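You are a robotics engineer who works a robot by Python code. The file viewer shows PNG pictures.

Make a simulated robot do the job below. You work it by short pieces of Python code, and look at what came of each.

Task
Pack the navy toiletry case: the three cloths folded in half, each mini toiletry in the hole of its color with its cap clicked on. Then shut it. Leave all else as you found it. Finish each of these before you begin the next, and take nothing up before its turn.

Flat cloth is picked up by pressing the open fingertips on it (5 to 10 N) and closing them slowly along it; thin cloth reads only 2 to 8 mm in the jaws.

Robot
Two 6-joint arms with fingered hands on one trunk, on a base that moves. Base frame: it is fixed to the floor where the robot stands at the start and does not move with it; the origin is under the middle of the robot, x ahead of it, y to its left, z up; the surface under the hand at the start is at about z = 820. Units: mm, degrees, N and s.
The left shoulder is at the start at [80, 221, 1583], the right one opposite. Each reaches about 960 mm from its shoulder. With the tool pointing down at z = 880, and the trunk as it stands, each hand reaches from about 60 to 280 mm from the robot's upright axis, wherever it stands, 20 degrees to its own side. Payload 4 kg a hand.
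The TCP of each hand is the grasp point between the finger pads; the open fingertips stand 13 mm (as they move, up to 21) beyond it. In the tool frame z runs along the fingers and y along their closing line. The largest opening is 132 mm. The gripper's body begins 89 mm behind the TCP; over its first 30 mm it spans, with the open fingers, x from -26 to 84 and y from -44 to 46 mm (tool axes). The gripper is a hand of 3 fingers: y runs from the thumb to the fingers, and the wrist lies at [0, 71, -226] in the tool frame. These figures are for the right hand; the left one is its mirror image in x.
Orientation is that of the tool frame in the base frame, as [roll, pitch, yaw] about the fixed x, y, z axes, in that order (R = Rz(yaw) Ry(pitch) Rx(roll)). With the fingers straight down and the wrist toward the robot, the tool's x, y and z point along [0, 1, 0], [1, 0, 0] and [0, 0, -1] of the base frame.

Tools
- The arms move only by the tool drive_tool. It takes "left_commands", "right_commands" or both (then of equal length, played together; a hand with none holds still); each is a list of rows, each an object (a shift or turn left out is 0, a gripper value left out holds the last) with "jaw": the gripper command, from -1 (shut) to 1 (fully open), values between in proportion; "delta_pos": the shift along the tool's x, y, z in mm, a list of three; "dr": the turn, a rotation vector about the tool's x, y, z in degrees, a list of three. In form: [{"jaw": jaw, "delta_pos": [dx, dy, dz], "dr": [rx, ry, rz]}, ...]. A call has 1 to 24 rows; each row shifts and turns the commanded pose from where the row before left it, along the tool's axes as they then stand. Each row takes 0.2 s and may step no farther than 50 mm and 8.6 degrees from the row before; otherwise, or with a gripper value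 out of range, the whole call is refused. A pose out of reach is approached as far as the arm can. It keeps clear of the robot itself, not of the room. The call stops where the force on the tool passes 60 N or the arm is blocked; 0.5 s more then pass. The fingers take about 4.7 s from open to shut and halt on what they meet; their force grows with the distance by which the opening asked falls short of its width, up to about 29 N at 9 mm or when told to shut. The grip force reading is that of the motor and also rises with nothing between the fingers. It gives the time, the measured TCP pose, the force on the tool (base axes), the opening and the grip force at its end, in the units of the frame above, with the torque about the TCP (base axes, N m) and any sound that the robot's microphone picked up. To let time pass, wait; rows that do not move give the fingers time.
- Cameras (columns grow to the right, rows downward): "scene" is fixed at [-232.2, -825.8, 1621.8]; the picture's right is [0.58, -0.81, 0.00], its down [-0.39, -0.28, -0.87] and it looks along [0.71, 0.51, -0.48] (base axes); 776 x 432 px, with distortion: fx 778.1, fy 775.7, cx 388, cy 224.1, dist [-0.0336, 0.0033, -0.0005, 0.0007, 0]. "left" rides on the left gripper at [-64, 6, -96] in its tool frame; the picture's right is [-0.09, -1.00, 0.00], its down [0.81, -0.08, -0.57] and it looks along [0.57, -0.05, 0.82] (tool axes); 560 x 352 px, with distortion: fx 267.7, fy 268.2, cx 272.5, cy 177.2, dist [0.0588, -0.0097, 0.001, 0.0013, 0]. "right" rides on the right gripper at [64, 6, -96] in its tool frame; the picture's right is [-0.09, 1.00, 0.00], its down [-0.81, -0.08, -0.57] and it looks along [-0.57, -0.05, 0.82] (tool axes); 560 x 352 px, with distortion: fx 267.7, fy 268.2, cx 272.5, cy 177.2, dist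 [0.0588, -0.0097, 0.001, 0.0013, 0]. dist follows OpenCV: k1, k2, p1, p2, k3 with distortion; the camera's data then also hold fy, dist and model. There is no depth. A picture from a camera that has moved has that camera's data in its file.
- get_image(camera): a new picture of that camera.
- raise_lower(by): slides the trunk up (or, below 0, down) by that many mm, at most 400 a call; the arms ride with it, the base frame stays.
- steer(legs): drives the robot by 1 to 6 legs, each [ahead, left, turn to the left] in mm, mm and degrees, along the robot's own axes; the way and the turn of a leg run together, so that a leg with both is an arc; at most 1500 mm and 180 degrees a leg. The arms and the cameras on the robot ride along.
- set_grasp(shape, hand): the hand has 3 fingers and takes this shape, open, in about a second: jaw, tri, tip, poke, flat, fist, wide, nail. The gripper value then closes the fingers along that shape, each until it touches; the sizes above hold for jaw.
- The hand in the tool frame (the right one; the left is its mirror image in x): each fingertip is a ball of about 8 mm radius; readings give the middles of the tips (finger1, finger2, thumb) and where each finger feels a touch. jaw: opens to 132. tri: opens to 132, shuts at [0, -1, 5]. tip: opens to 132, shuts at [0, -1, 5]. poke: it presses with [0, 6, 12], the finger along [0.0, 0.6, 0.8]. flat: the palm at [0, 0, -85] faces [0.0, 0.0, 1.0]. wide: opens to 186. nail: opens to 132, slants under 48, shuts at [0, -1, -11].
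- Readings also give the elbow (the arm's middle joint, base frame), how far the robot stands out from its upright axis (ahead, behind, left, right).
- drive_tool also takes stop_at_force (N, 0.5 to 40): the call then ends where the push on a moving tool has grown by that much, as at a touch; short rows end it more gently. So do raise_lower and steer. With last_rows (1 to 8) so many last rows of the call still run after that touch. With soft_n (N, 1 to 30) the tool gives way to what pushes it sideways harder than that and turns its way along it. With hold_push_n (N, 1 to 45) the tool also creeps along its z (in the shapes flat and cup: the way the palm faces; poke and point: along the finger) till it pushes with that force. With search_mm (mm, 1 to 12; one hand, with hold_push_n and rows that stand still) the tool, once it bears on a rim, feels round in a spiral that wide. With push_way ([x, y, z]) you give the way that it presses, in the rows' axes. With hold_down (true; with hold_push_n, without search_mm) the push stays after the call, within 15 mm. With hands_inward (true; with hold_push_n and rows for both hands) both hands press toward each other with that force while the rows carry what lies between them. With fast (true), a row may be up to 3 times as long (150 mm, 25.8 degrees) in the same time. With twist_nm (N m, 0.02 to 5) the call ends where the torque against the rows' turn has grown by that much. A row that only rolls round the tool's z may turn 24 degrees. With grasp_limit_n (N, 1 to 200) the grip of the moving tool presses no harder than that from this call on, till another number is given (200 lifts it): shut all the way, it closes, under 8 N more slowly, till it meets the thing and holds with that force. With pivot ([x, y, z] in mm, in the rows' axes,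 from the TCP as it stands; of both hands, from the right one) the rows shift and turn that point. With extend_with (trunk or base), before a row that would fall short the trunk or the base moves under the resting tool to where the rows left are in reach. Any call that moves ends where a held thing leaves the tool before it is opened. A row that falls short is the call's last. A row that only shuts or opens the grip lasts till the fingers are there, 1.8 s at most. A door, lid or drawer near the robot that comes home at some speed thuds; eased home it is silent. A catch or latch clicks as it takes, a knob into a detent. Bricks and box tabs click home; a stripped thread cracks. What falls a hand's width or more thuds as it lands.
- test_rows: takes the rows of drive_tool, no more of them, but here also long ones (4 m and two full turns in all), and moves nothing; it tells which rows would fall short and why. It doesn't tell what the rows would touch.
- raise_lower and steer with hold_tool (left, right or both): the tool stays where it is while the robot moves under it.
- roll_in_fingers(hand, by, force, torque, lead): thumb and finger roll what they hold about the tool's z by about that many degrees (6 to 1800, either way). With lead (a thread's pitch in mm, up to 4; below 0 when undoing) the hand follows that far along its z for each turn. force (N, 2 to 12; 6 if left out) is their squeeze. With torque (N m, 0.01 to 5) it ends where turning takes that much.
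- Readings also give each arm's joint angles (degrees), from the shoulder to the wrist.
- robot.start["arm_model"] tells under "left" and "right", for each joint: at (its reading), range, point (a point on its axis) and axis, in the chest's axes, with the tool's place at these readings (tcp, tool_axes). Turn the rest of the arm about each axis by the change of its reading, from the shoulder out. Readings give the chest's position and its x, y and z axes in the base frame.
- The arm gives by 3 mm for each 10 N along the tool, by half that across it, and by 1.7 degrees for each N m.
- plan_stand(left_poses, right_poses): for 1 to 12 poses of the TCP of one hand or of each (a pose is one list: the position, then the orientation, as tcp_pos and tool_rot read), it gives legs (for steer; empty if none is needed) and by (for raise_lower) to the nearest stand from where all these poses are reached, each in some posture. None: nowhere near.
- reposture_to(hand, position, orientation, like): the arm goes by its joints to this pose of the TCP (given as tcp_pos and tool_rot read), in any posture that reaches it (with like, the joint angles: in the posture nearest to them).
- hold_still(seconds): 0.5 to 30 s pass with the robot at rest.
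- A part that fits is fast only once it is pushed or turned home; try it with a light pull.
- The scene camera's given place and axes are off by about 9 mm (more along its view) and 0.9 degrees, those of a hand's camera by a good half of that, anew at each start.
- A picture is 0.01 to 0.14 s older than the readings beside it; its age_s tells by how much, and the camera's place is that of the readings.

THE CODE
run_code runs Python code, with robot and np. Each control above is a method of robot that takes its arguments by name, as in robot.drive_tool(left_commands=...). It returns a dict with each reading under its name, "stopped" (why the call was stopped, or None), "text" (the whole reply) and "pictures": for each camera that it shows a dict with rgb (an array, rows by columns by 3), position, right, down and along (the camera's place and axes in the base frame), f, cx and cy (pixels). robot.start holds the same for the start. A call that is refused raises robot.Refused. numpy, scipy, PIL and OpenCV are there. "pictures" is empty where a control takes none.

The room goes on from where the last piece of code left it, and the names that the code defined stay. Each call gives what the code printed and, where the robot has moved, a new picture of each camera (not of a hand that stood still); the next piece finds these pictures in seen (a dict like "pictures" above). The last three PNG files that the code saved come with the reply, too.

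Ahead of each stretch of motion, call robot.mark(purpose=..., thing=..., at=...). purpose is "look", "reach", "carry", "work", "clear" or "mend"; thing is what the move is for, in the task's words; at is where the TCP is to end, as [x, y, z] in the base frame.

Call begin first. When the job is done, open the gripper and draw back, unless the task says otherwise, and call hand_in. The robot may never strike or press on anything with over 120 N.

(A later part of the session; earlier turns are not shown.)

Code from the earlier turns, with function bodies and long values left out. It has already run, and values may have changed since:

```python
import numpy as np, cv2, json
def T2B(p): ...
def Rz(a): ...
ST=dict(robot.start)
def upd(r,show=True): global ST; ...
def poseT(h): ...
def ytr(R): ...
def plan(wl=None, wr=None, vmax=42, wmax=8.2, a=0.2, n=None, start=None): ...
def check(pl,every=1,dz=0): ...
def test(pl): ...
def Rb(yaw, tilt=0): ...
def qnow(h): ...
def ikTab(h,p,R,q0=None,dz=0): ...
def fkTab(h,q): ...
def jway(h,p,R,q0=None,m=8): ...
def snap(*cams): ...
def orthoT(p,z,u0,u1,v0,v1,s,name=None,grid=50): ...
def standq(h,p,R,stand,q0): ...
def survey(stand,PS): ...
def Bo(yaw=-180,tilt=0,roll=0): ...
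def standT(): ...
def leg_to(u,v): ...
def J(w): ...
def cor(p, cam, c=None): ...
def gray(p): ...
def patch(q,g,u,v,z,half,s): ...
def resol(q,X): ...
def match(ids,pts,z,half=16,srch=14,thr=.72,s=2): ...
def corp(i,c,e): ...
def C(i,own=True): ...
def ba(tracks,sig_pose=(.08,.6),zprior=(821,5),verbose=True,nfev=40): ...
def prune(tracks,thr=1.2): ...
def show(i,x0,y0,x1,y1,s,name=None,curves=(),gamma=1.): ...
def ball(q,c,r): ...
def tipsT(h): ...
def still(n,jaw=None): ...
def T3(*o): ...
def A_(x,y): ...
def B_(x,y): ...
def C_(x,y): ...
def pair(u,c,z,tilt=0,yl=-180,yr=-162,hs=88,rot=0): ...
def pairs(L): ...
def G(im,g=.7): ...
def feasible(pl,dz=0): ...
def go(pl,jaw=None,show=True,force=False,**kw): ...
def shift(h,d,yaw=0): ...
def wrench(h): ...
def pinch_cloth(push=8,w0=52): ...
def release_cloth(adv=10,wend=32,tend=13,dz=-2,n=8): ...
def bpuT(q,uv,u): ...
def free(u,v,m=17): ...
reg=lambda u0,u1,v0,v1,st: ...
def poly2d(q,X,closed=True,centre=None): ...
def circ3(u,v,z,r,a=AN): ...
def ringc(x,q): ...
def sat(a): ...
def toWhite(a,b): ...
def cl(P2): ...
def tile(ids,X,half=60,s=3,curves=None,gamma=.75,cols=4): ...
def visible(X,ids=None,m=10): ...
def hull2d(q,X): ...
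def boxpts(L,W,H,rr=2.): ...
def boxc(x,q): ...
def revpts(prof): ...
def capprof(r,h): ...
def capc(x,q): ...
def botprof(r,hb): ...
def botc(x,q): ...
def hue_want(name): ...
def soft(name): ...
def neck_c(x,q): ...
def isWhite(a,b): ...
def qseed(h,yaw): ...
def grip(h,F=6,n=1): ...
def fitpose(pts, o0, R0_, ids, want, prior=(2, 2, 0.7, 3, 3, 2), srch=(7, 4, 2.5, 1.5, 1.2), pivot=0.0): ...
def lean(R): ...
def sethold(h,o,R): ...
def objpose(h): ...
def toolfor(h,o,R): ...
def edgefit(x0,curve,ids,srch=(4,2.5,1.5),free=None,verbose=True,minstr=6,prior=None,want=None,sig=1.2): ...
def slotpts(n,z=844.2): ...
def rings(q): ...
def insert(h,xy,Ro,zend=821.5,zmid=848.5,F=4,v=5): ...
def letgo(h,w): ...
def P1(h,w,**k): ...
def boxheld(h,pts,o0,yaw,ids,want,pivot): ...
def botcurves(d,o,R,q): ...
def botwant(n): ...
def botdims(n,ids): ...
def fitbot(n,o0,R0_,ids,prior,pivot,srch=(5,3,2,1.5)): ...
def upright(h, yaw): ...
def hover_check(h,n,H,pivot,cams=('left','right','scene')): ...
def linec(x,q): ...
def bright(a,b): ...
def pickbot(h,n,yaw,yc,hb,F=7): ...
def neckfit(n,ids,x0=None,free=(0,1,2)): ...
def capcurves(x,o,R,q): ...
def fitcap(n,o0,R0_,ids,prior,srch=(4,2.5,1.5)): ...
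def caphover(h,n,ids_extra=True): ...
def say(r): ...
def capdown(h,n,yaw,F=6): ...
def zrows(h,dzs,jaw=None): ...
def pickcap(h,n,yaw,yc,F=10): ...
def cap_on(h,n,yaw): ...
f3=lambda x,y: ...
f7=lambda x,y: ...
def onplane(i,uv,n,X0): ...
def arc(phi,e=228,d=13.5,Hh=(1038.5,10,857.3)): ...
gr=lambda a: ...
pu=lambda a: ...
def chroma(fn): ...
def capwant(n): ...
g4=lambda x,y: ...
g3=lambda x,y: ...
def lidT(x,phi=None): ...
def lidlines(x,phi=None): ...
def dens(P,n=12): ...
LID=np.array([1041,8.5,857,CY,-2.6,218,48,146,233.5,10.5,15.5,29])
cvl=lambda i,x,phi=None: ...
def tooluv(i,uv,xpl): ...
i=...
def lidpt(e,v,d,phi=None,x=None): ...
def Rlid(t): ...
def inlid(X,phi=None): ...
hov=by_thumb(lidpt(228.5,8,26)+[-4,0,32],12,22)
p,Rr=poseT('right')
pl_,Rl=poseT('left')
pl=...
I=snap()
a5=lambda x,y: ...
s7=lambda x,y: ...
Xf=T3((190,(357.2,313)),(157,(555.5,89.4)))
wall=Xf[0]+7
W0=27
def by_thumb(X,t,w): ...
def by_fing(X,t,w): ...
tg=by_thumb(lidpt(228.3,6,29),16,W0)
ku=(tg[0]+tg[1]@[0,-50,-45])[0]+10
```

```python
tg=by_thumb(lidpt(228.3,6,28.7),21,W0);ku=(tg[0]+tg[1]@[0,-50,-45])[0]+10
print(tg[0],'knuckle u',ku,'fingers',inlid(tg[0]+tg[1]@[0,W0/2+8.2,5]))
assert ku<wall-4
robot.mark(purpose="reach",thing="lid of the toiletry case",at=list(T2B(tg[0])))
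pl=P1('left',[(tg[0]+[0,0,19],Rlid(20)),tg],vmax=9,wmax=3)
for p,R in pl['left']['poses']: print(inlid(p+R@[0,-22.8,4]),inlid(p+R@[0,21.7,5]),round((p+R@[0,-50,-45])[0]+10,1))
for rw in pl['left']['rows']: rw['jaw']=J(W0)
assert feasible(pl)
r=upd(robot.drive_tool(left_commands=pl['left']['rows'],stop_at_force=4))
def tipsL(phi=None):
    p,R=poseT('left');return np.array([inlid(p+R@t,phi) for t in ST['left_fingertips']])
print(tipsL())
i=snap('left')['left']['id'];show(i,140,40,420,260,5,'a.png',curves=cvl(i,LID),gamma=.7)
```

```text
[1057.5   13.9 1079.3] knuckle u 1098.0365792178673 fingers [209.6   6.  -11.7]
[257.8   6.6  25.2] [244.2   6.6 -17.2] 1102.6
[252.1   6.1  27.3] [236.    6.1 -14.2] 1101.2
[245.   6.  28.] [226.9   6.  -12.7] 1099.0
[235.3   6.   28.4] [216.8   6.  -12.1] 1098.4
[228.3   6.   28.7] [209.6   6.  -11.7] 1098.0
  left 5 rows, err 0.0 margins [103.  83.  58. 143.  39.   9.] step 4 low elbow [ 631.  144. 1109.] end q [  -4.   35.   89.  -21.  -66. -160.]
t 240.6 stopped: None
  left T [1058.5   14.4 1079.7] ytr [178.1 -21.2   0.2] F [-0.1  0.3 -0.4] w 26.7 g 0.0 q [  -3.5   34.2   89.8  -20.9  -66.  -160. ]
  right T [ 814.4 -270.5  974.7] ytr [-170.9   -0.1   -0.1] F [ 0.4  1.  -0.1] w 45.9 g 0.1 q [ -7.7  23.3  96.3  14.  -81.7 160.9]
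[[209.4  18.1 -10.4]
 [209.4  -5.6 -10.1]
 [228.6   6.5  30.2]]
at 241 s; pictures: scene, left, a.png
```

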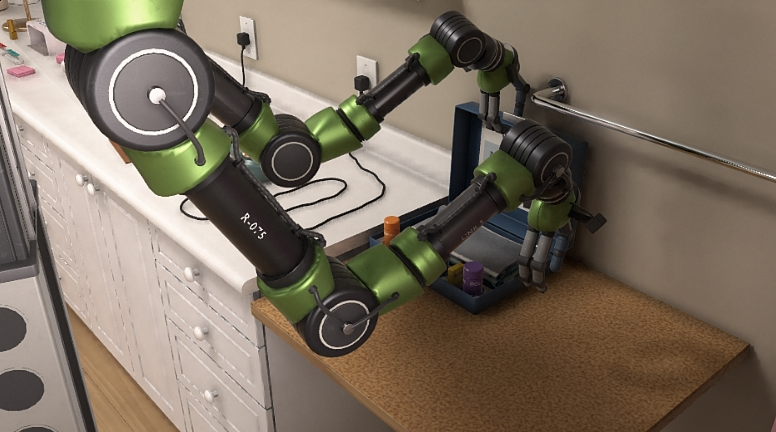

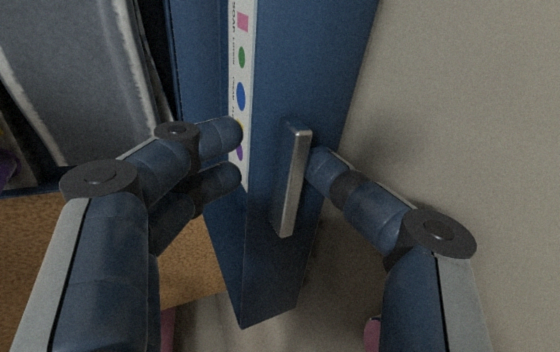

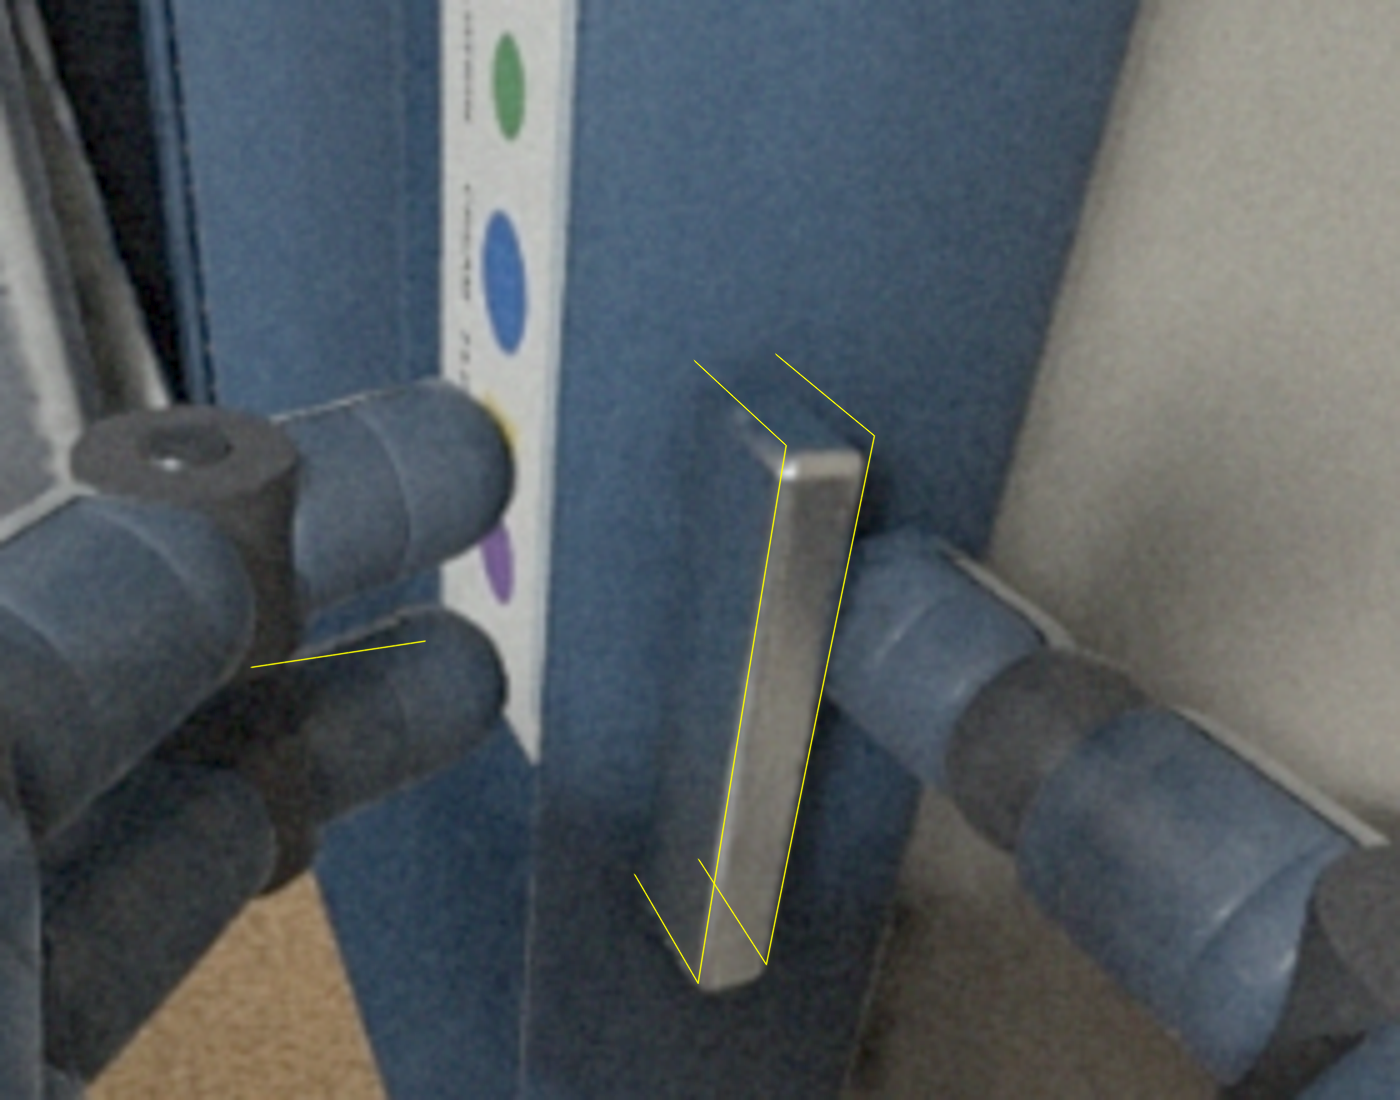

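```python
LID0=LID.copy();EH,DH=-2.5,-2.5
HINGE=lidpt(EH,0,DH,x=LID0)
def lidT(x,phi=None):
    ph=np.radians(x[4] if phi is None else phi);s,c=np.sin(ph),np.cos(ph)
    M=Rz(x[3])@np.array([[-s,0,c],[0,1,0],[c,0,s]]).T
    return HINGE-M@[EH,0,DH],M
print('hinge',HINGE,'shut front rim',lidpt(218,0,.5,90),'tab',lidpt(234.5,0,11.2,90))
show(191,60,160,320,352,5,'b.png',curves=cvl(191,LID,90),gamma=.7)
def stage1(phi):
    et=228.6+1.6*np.clip((phi+2.6)/20,0,1);k=3.
    t=k*np.logaddexp(21/k,(phi+2.3)/k)
    return by_thumb(lidpt(et,6.3,27,phi),t,W0)
robot.mark(purpose="work",thing="lid of the toiletry case",at=list(T2B(stage1(32)[0])))
pl=P1('left',[stage1(-1.5),stage1(1),stage1(3.5)],vmax=5,a=.15)
r=go(pl,stop_at_force=4)
print(tipsL(3.5))
I=snap();i=I['left']['id'];show(i,140,40,420,260,5,'a.png',curves=cvl(i,LID,3.5),gamma=.7)
```

```text
hinge [1038.4    8.6  854.6] shut front rim [818.   16.1 857.6] tab [801.5  16.6 868.3]
  left 6 rows, err 0.0 margins [102.  90.  52. 142.  46.  12.] step 1 low elbow [ 615.  147. 1096.] end q [  -5.   32.   95.  -22.  -69. -160.]
t 243.1 stopped: None left_touch: [-, -, [-0.1, -15.1, 1.9]]
  left T [1030.4   14.9 1083.3] ytr [178.1 -21.1   0.2] F [ 1.3 -2.  -0.3] w 27.1 g 0.0 q [  -4.7   31.    96.2  -21.5  -69.3 -160.3]
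  right T [ 814.4 -270.6  974.6] ytr [-170.9   -0.1   -0.1] F [0.4 0.9 0.1] w 45.9 g 0.0 q [ -7.7  23.3  96.3  14.  -81.7 160.9]
[[214.4  17.7 -15.7]
 [214.4  -6.  -15.4]
 [229.1   6.1  26.8]]
at 243 s; pictures: scene, left, b.png, a.png
```

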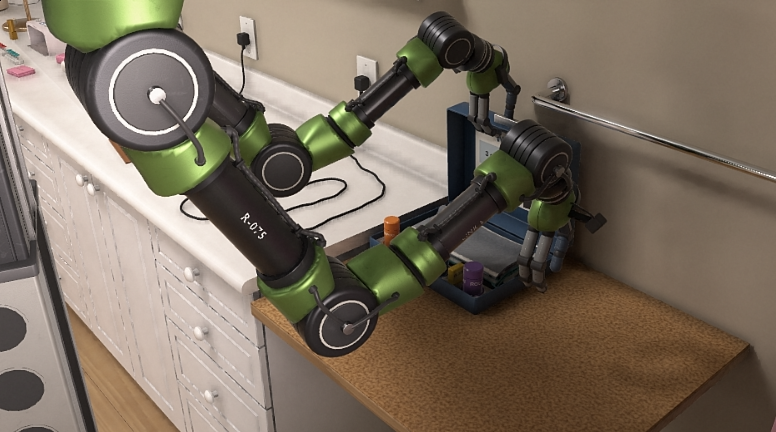

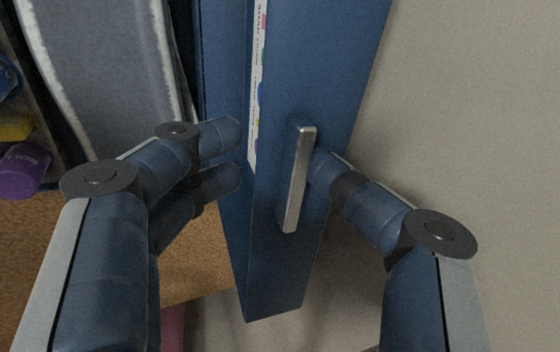

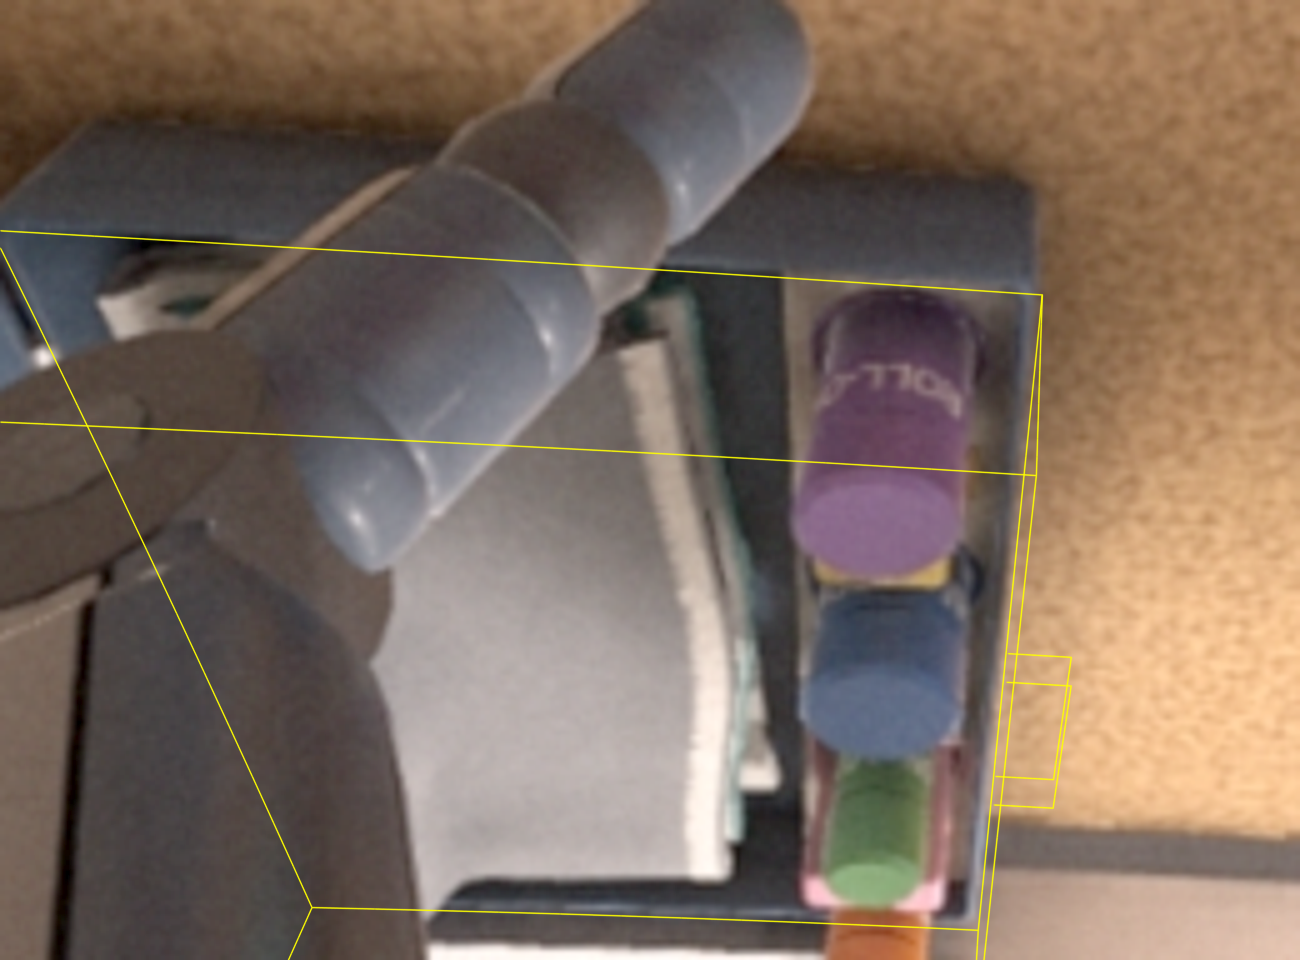

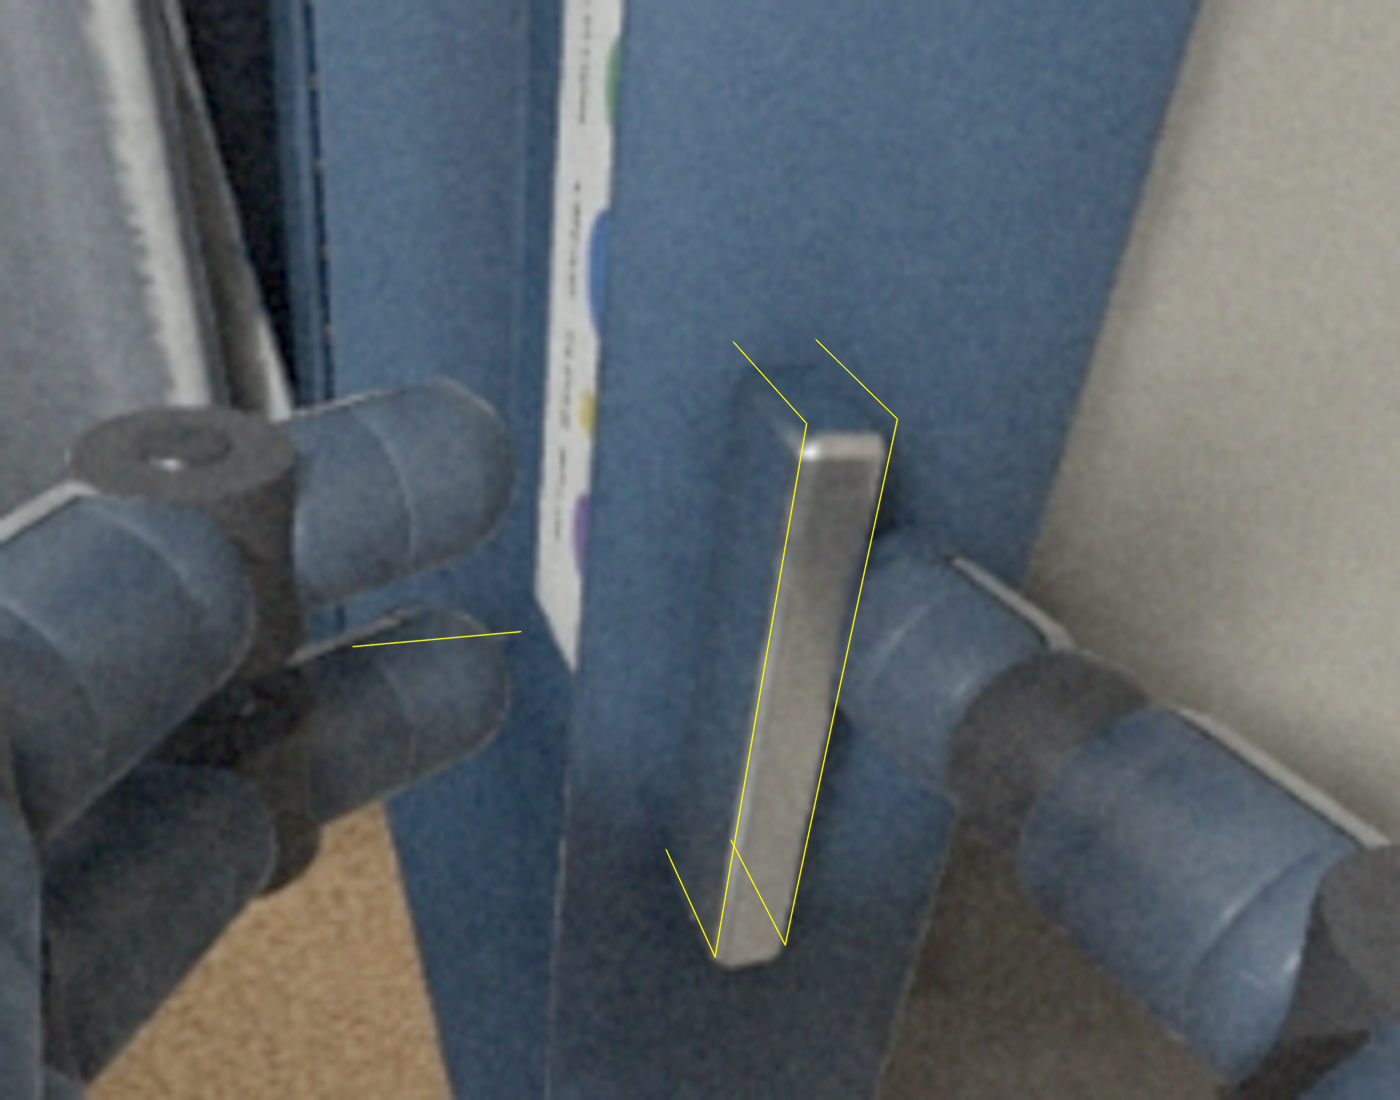

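```python
pl=P1('left',[stage1(p_) for p_ in np.linspace(6,35,12)],vmax=13,a=.2)
r=go(pl)
print(tipsL(35))
I=snap();i=I['left']['id'];show(i,140,40,420,260,5,'a.png',curves=cvl(i,LID,35),gamma=.7)
```

```text
left 11 rows, err 0.0 margins [ 92.  72.  28. 124.  43.  12.] step 4 low elbow [ 468.  201. 1026.] end q [ -15.    6.  119.  -40.  -57. -147.]
t 245.9 stopped: None left_touch: [-, -, [-0.4, -13.9, 3.3]]
  left T [ 908.7   18.8 1051.8] ytr [178.2 -37.   -0.4] F [ 2.  -0.8  0.5] w 27.4 g 0.2 q [ -15.1    5.5  119.4  -40.2  -57.6 -147.4]
  right T [ 814.4 -270.7  974.5] ytr [-170.9   -0.1   -0.1] F [0.4 1.  0.1] w 45.9 g 0.0 q [ -7.7  23.4  96.   14.  -81.6 160.9]
[[227.4  17.6 -17.4]
 [227.   -6.1 -17. ]
 [230.5   5.6  27.2]]
at 246 s; pictures: scene, left, a.png
```

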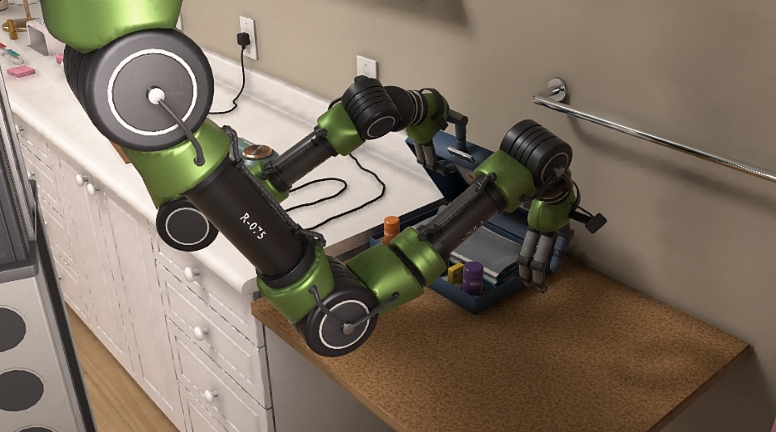

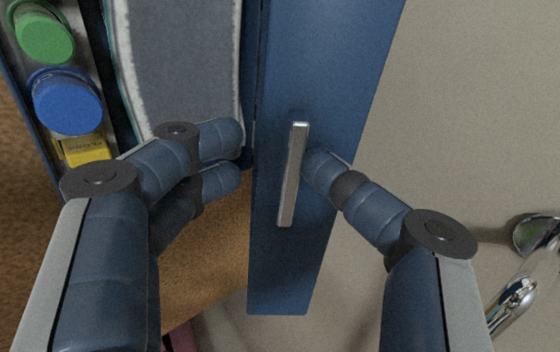

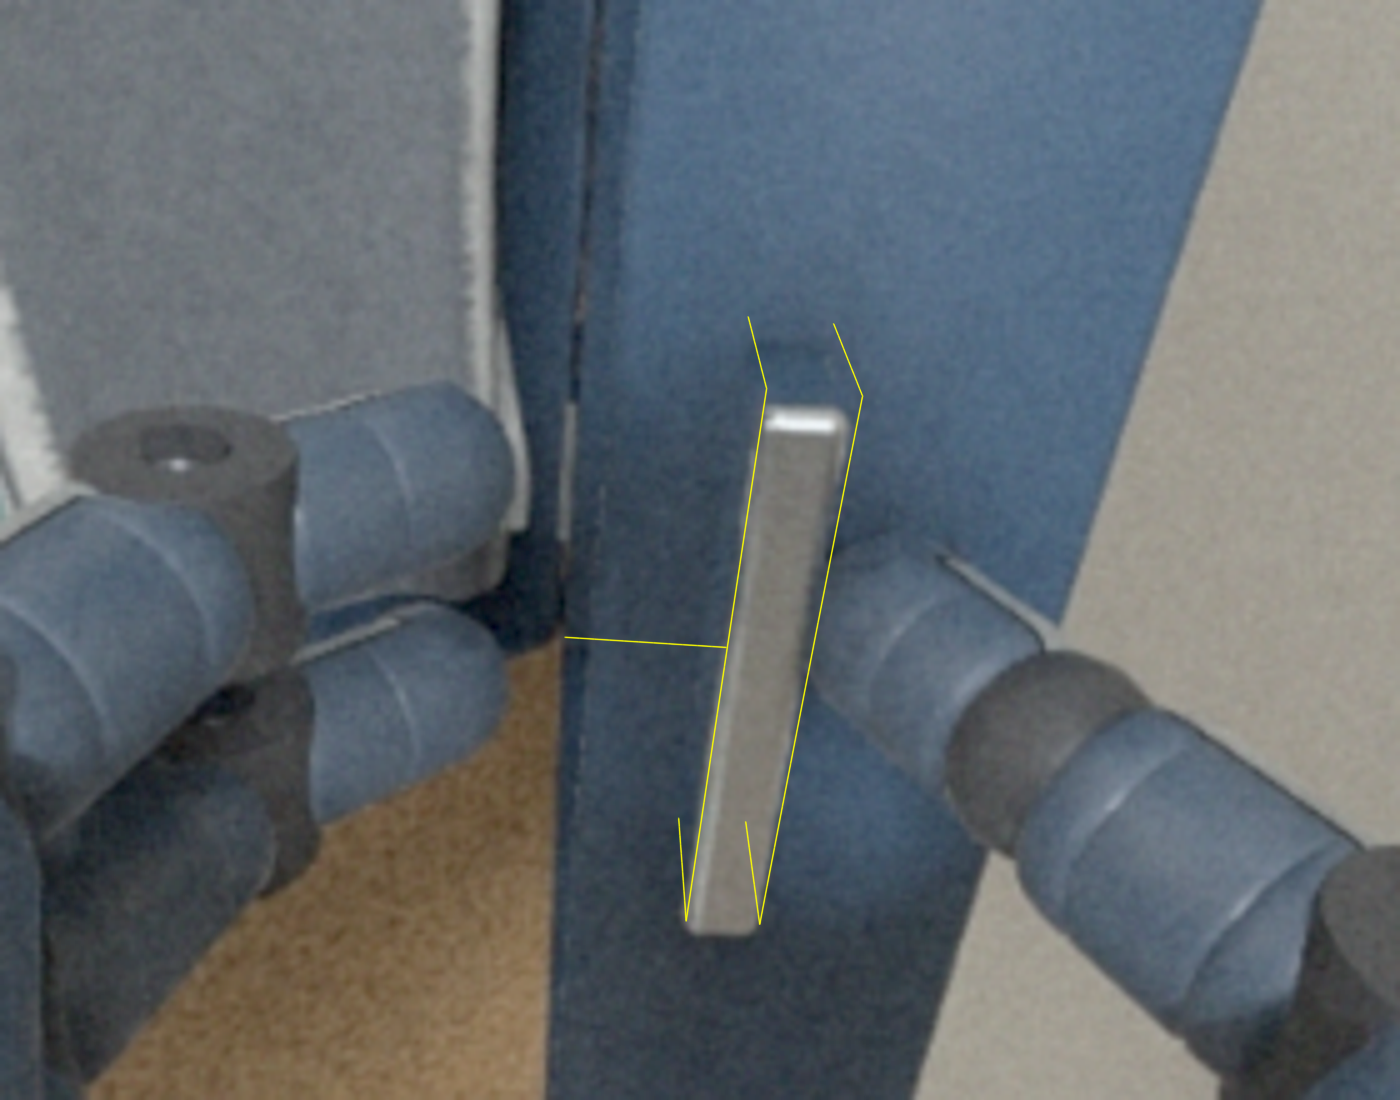

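```python
def stage2(phi):
    et=230.2-1.6*np.clip((phi-35)/50,0,1);k=4.
    t=-k*np.logaddexp(-52/k,-(phi+2.4)/k)
    return by_thumb(lidpt(et,5.5,27,phi),t,W0)
print(stage2(35)[0]-poseT('left')[0],ytr(stage2(35)[1]))
robot.mark(purpose="work",thing="lid of the toiletry case",at=list(T2B(stage2(90)[0])))
pl=P1('left',[stage2(p_) for p_ in np.linspace(38,84,16)],vmax=16,a=.25)
check(pl,every=3);print('shut pose',stage2(90)[0],ikTab('left',*stage2(90)))
r=go(pl)
print(tipsL(84))
I=snap();i=I['left']['id'];show(i,140,40,420,260,5,'a.png',curves=cvl(i,LID,84),gamma=.7)
i=I['right']['id'];show(i,60,160,340,352,5,'b.png',curves=cvl(i,LID,84),gamma=.7)
```

```text
[ 0.1 -0.3 -0.3] [178.1 -37.3   0. ]
left 14 rows
   0 [ 904.5   18.8 1048.8] [ -15.6    4.6  118.9  -42.   -55.8 -145.5] err 0.0 elbow [ 462.  204. 1025.] wrist [ 709.   24. 1182.]
   3 [ 871.7   19.7 1021.5] [ -20.5   -5.2  119.   -60.6  -46.2 -127.2] err 0.0 elbow [ 410.  242. 1019.] wrist [ 658.   27. 1122.]
   6 [836.8  20.9 982.6] [ -25.5  -11.9  115.9  -78.1  -45.2 -108.3] err 0.0 elbow [ 379.  273. 1021.] wrist [ 616.   28. 1067.]
   9 [810.   21.8 937.7] [-29.3 -15.3 111.1 -87.4 -47.8 -96.1] err 0.0 elbow [ 367.  292. 1024.] wrist [ 589.   29. 1021.]
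   12 [795.9  22.3 897.6] [-31.5 -16.3 105.2 -93.5 -50.1 -87. ] err 0.0 elbow [ 364.  299. 1025.] wrist [575.  30. 981.]
   13 [794.7  22.4 892.6] [-31.7 -16.3 104.4 -94.2 -50.3 -85.9] err 0.0 elbow [ 365.  299. 1025.] wrist [574.  30. 976.]
shut pose [790.4  22.5 868.6] (array([-32.4, -16.1, 100.1, -97.3, -51.4, -80.8]), np.float64(6.168949110533167e-12))
  left 14 rows, err 0.0 margins [75. 50. 28. 70. 59. 26.] step 8 low elbow [ 410.  242. 1019.] end q [-32. -16. 104. -94. -50. -86.]
t 249.9 stopped: None left_touch: [-, -, [-0.9, -23.6, 14.8]]
  left T [794.6  22.5 892.2] ytr [178.3 -52.4   0.3] F [-1.6 -0.6 -0.3] w 26.1 g 0.1 q [-31.8 -16.8 104.6 -95.1 -50.5 -84.8]
  right T [ 813.9 -270.5  974.8] ytr [-170.9   -0.1   -0.1] F [ 0.2  1.1 -0.2] w 45.9 g 0.2 q [ -7.7  23.5  95.8  14.1 -81.5 160.9]
[[250.9  17.3 -12. ]
 [250.6  -6.4 -11.8]
 [228.9   5.4  26.8]]
at 250 s; pictures: scene, left, a.png, b.png
```

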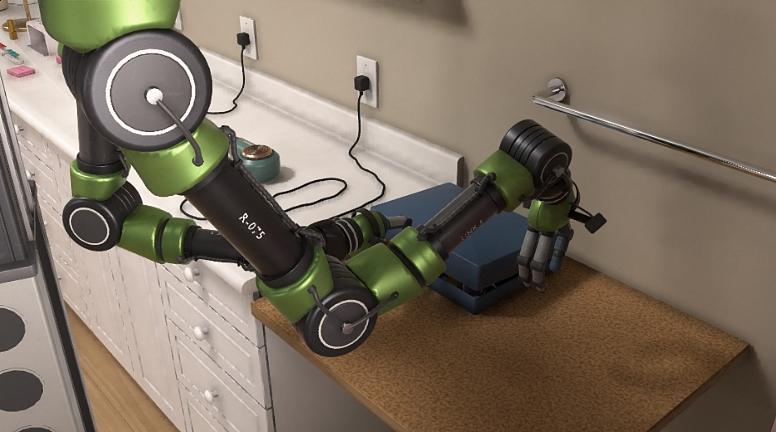

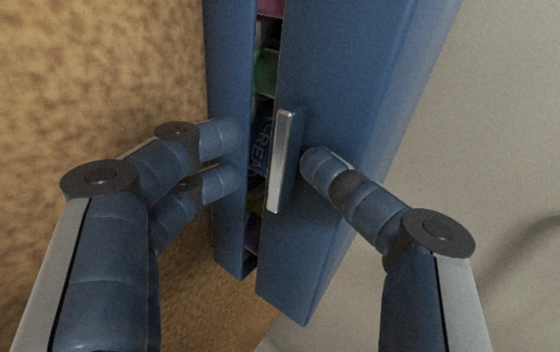

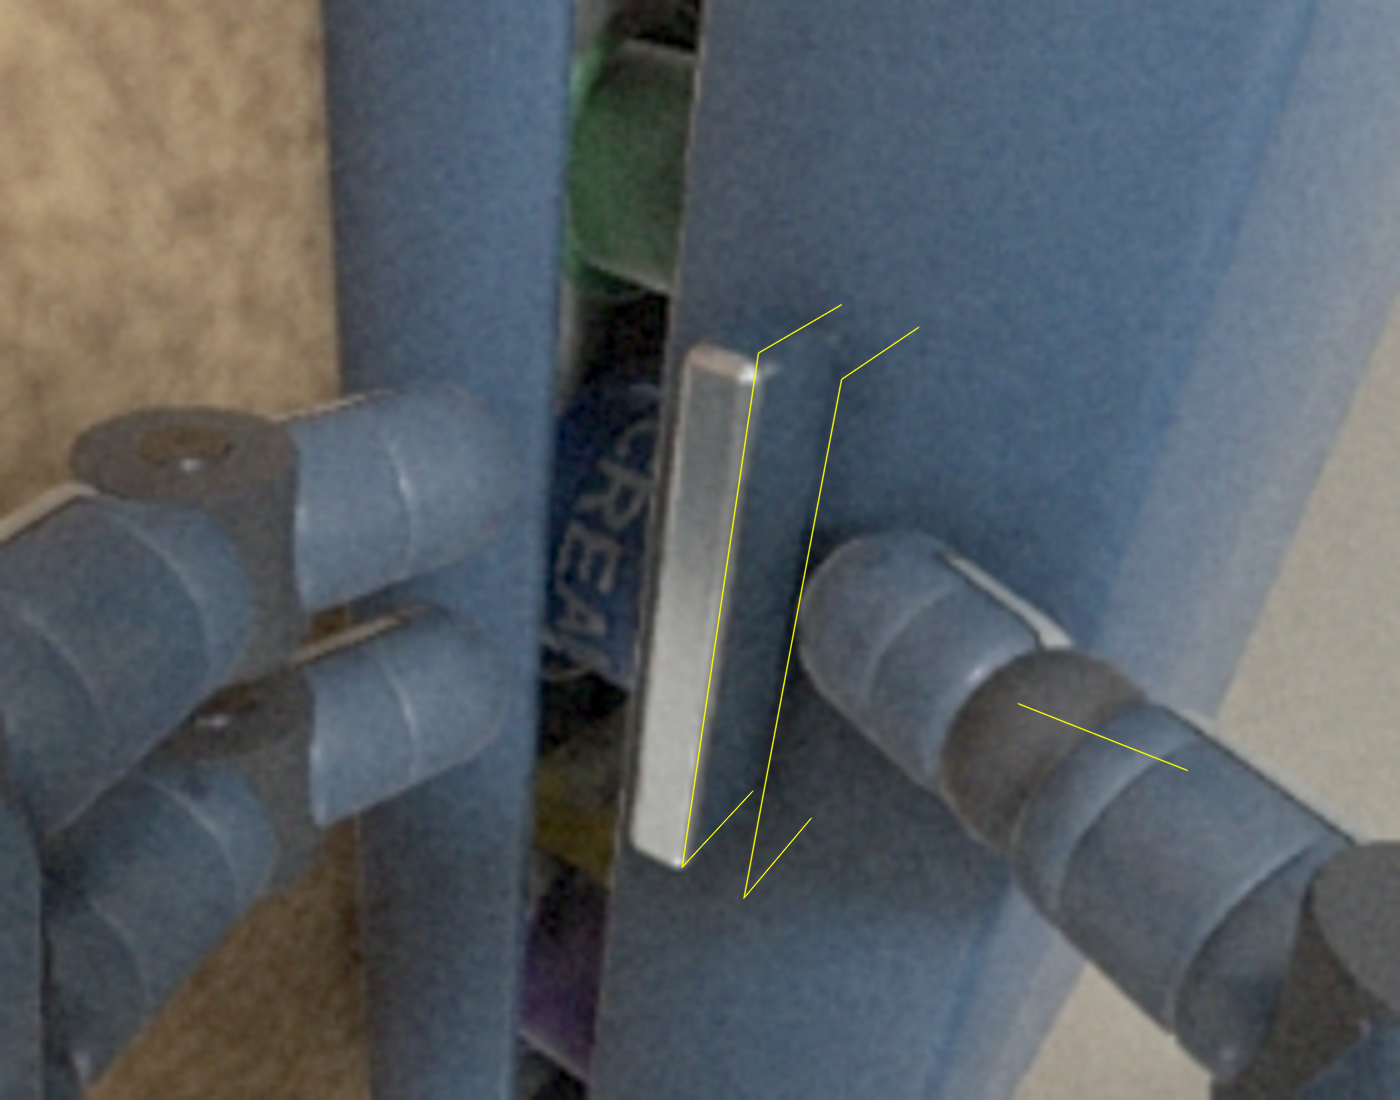

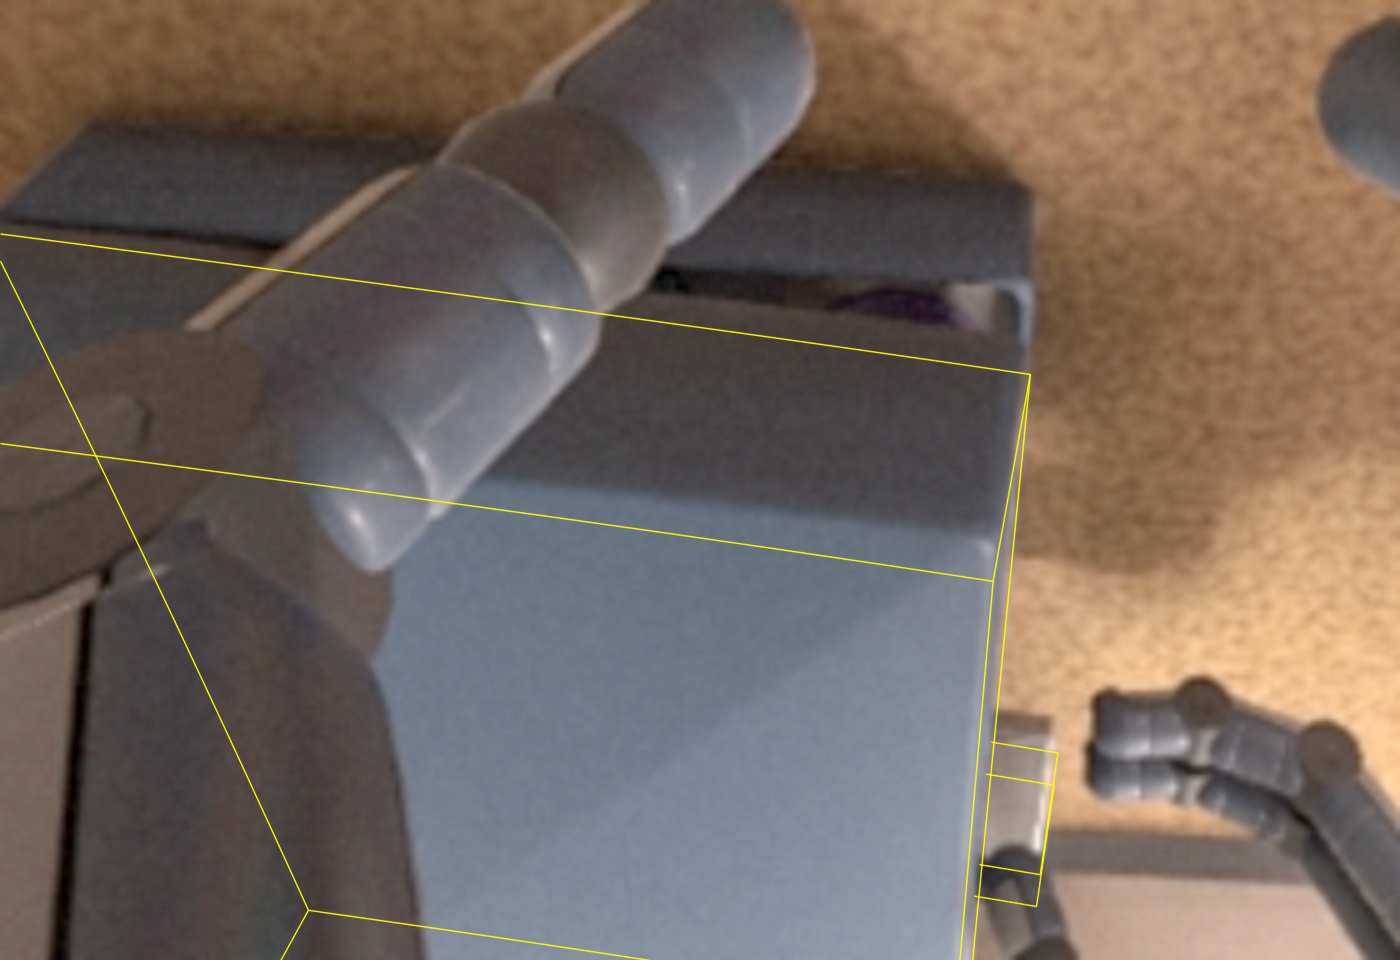

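```python
def stage3(phi,et=230.): return by_thumb(lidpt(et,5.5,27,phi),52,W0)
pl=P1('left',[stage3(85.5),stage3(88),stage3(90),stage3(92)],vmax=4.2,a=.12)
r=go(pl,stop_at_force=5)
print(r['text'][:600])
print(tipsL(90))
I=snap();i=I['left']['id'];show(i,140,40,420,340,4,'a.png',curves=cvl(i,LID,90),gamma=.7)
i=I['right']['id'];show(i,60,160,340,352,5,'b.png',curves=cvl(i,LID,90),gamma=.7)
```

```text
left 8 rows, err 0.0 margins [74. 50. 43. 66. 63. 87.] step 1 low elbow [ 366.  298. 1024.] end q [-33. -16.  99. -98. -52. -79.]
t 252.2 stopped: stopped in row 8 (left hand): the force on the tool changed by as much as was asked; the commanded pose now lies on the row's line, as far along as the tool got left_touch: [-, -, [0.7, -18.2, 8.6]] heard: thud
  left T [790.2  21.4 867.4] ytr [178.1 -52.2   0. ] F [ 2.1 -1.2  2.9] w 26.7 g 0.1 q [-32.8 -16.4 100.2 -97.8 -51.9 -80.3]
  right T [ 814.7 -270.5  974.6] ytr [-170.9   -0.1   -0.1] F [ 0.2  0.5 -1. ] w 45.9 g 0.0 q [ -7.7  23.5  95.8  14.1 -81.5 160.9]
  !! left off target by [ 2.1 -1.2  6.9]
clock: 252.2
left_tcp_pos: [775.6, -152.9, 867.4]
left_tool_rot: [-127.8, 0.0, -104.6]
left_ft_force: [1.8, -1.6, 2.9]
left_ft_torque: [0.15, 0.02, 0.26]
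left_gripper_width: 26.7
left_gripper_force: 0.1
left_shape: jaw
left_fingertips: [[-11.7, 21.7, 5.5], [12.0, 21.4, 5.7], [-0.2, -24.1, 4.6]]
left_touch: [-, -, [0.7, -18.2, 8.6]]
left_joint angles: [-32.8, -16.4, 0.0, 100.2, -97.8, -51.9, -80.3]
left_elbow: [423.0, 211.0, 1025.0]
right_tcp_pos: [735.3, -443.0, 974.6]
right_tool_rot: [-179.9, 0.1, -93.6]
right_ft_force: [0.3, 0.4, -1.0]
right_ft_torque: [-0.07, 0.02, -0.01]
right_gripper_widt
[[254.9  16.  -10.2]
 [254.5  -7.7 -10.1]
 [227.5   4.6  26.5]]
at 252 s; pictures: scene, left, a.png, b.png
```

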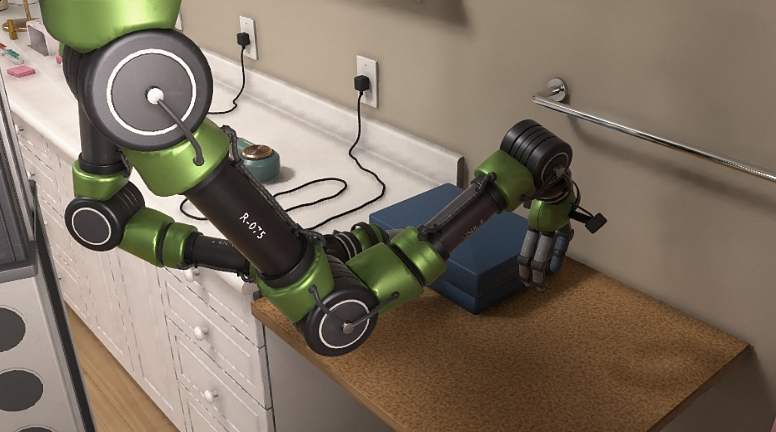

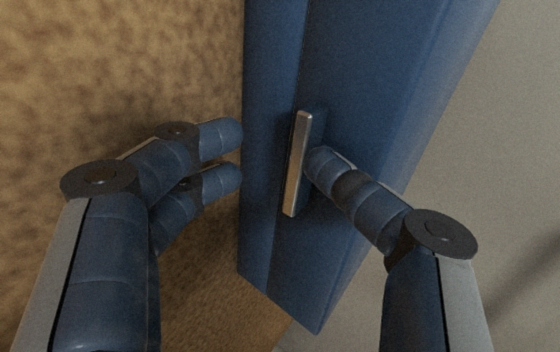

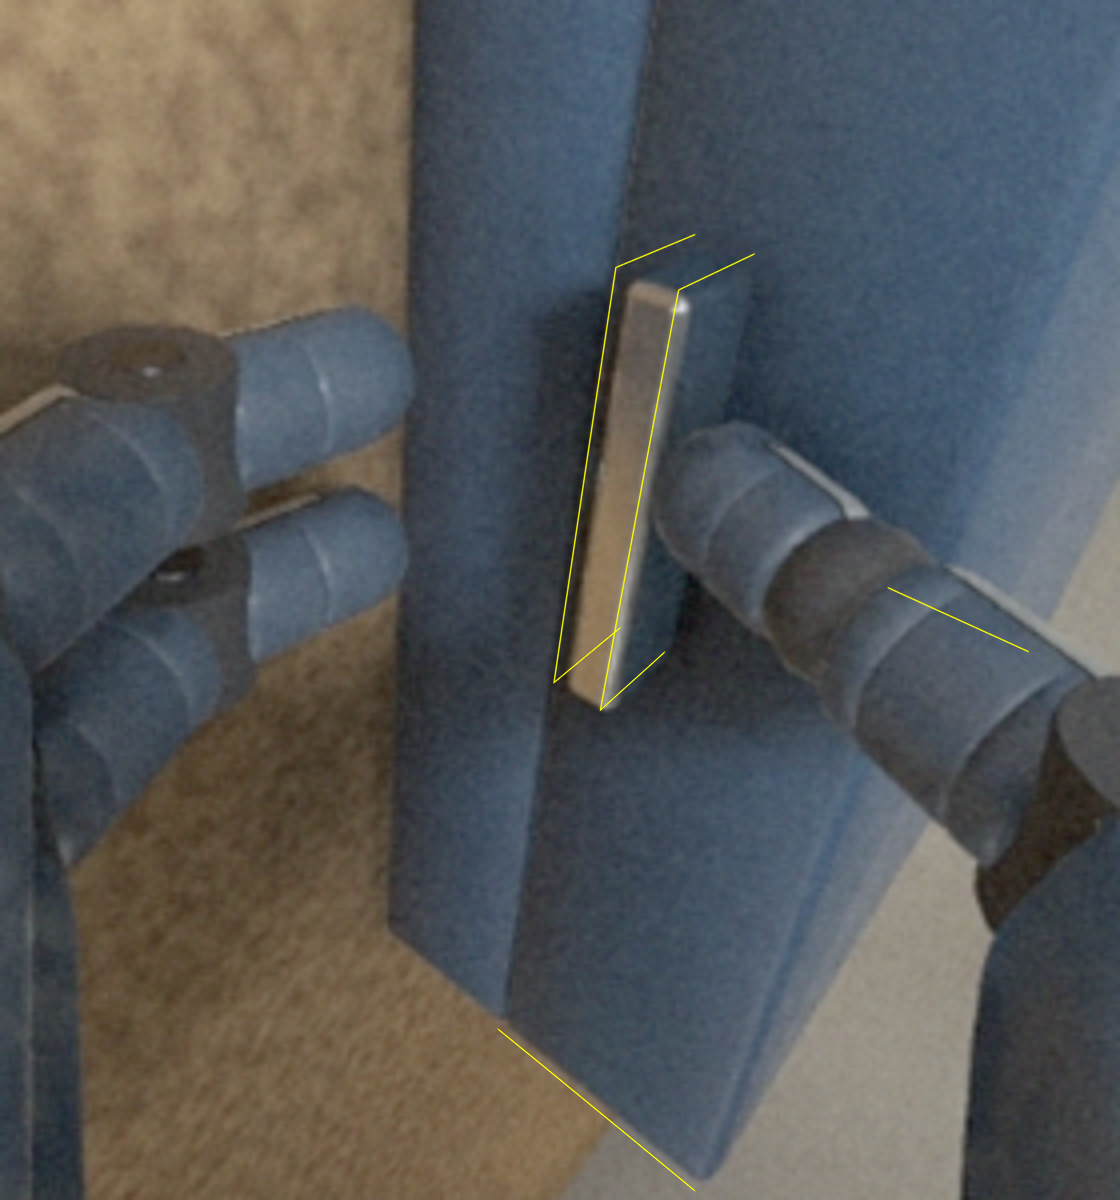

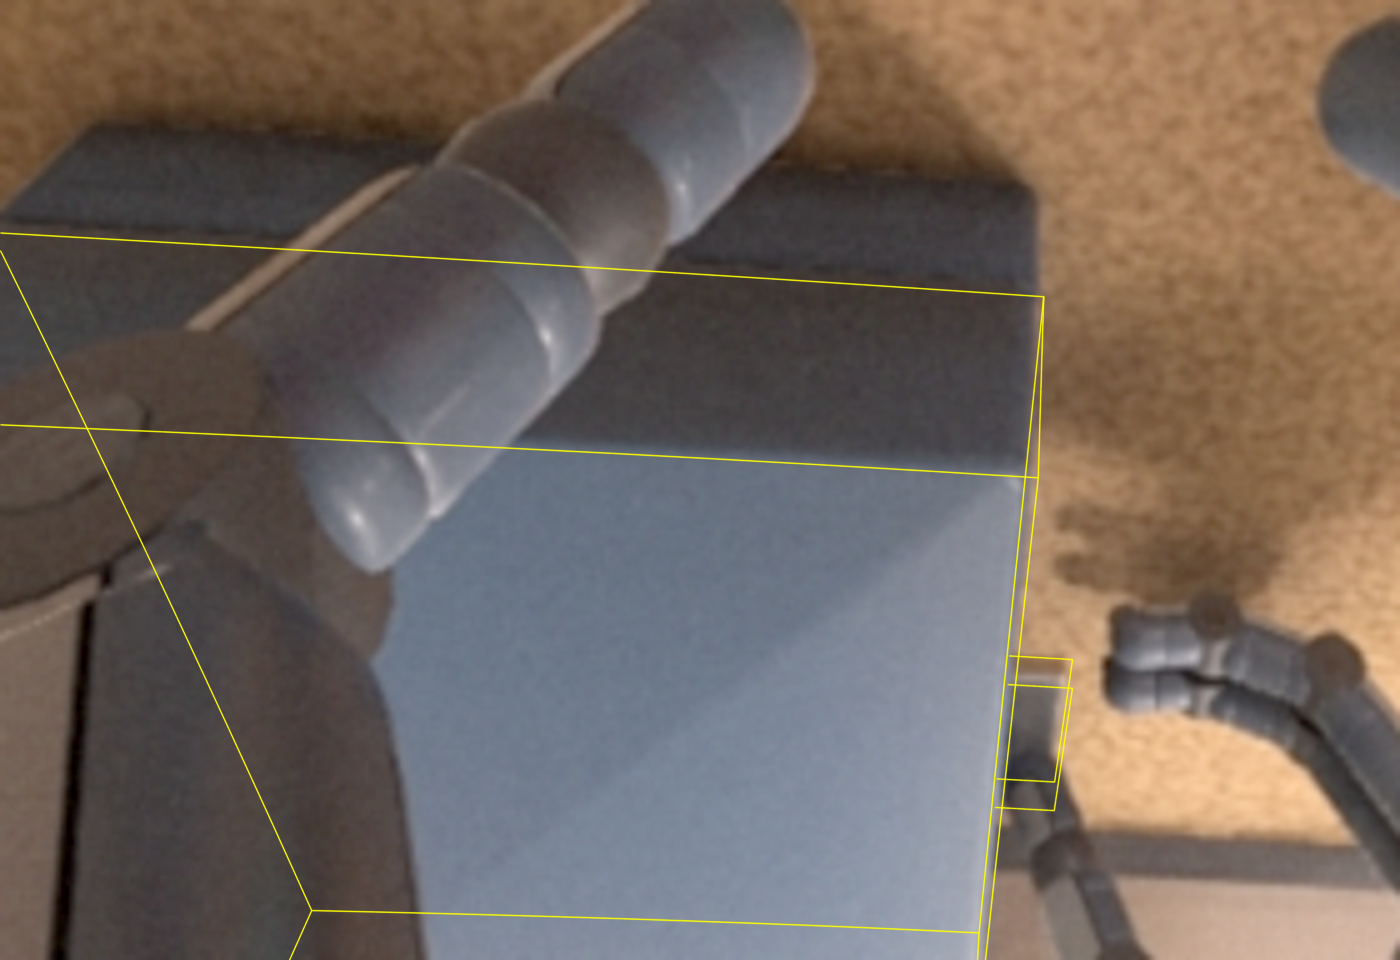

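```python
print([l for l in r['text'].split('\n') if 'heard' in l or 'thud' in l])
show(I['right']['id'],55,175,285,265,7,'a.png',gamma=.55)
show(I['scene']['id'],420,250,560,325,11,'b.png',gamma=.55)
show(I['left']['id'],225,0,345,345,4,'c.png',gamma=.6)
```

```text
['heard: thud']
at 252 s; pictures: a.png, b.png, c.png
```

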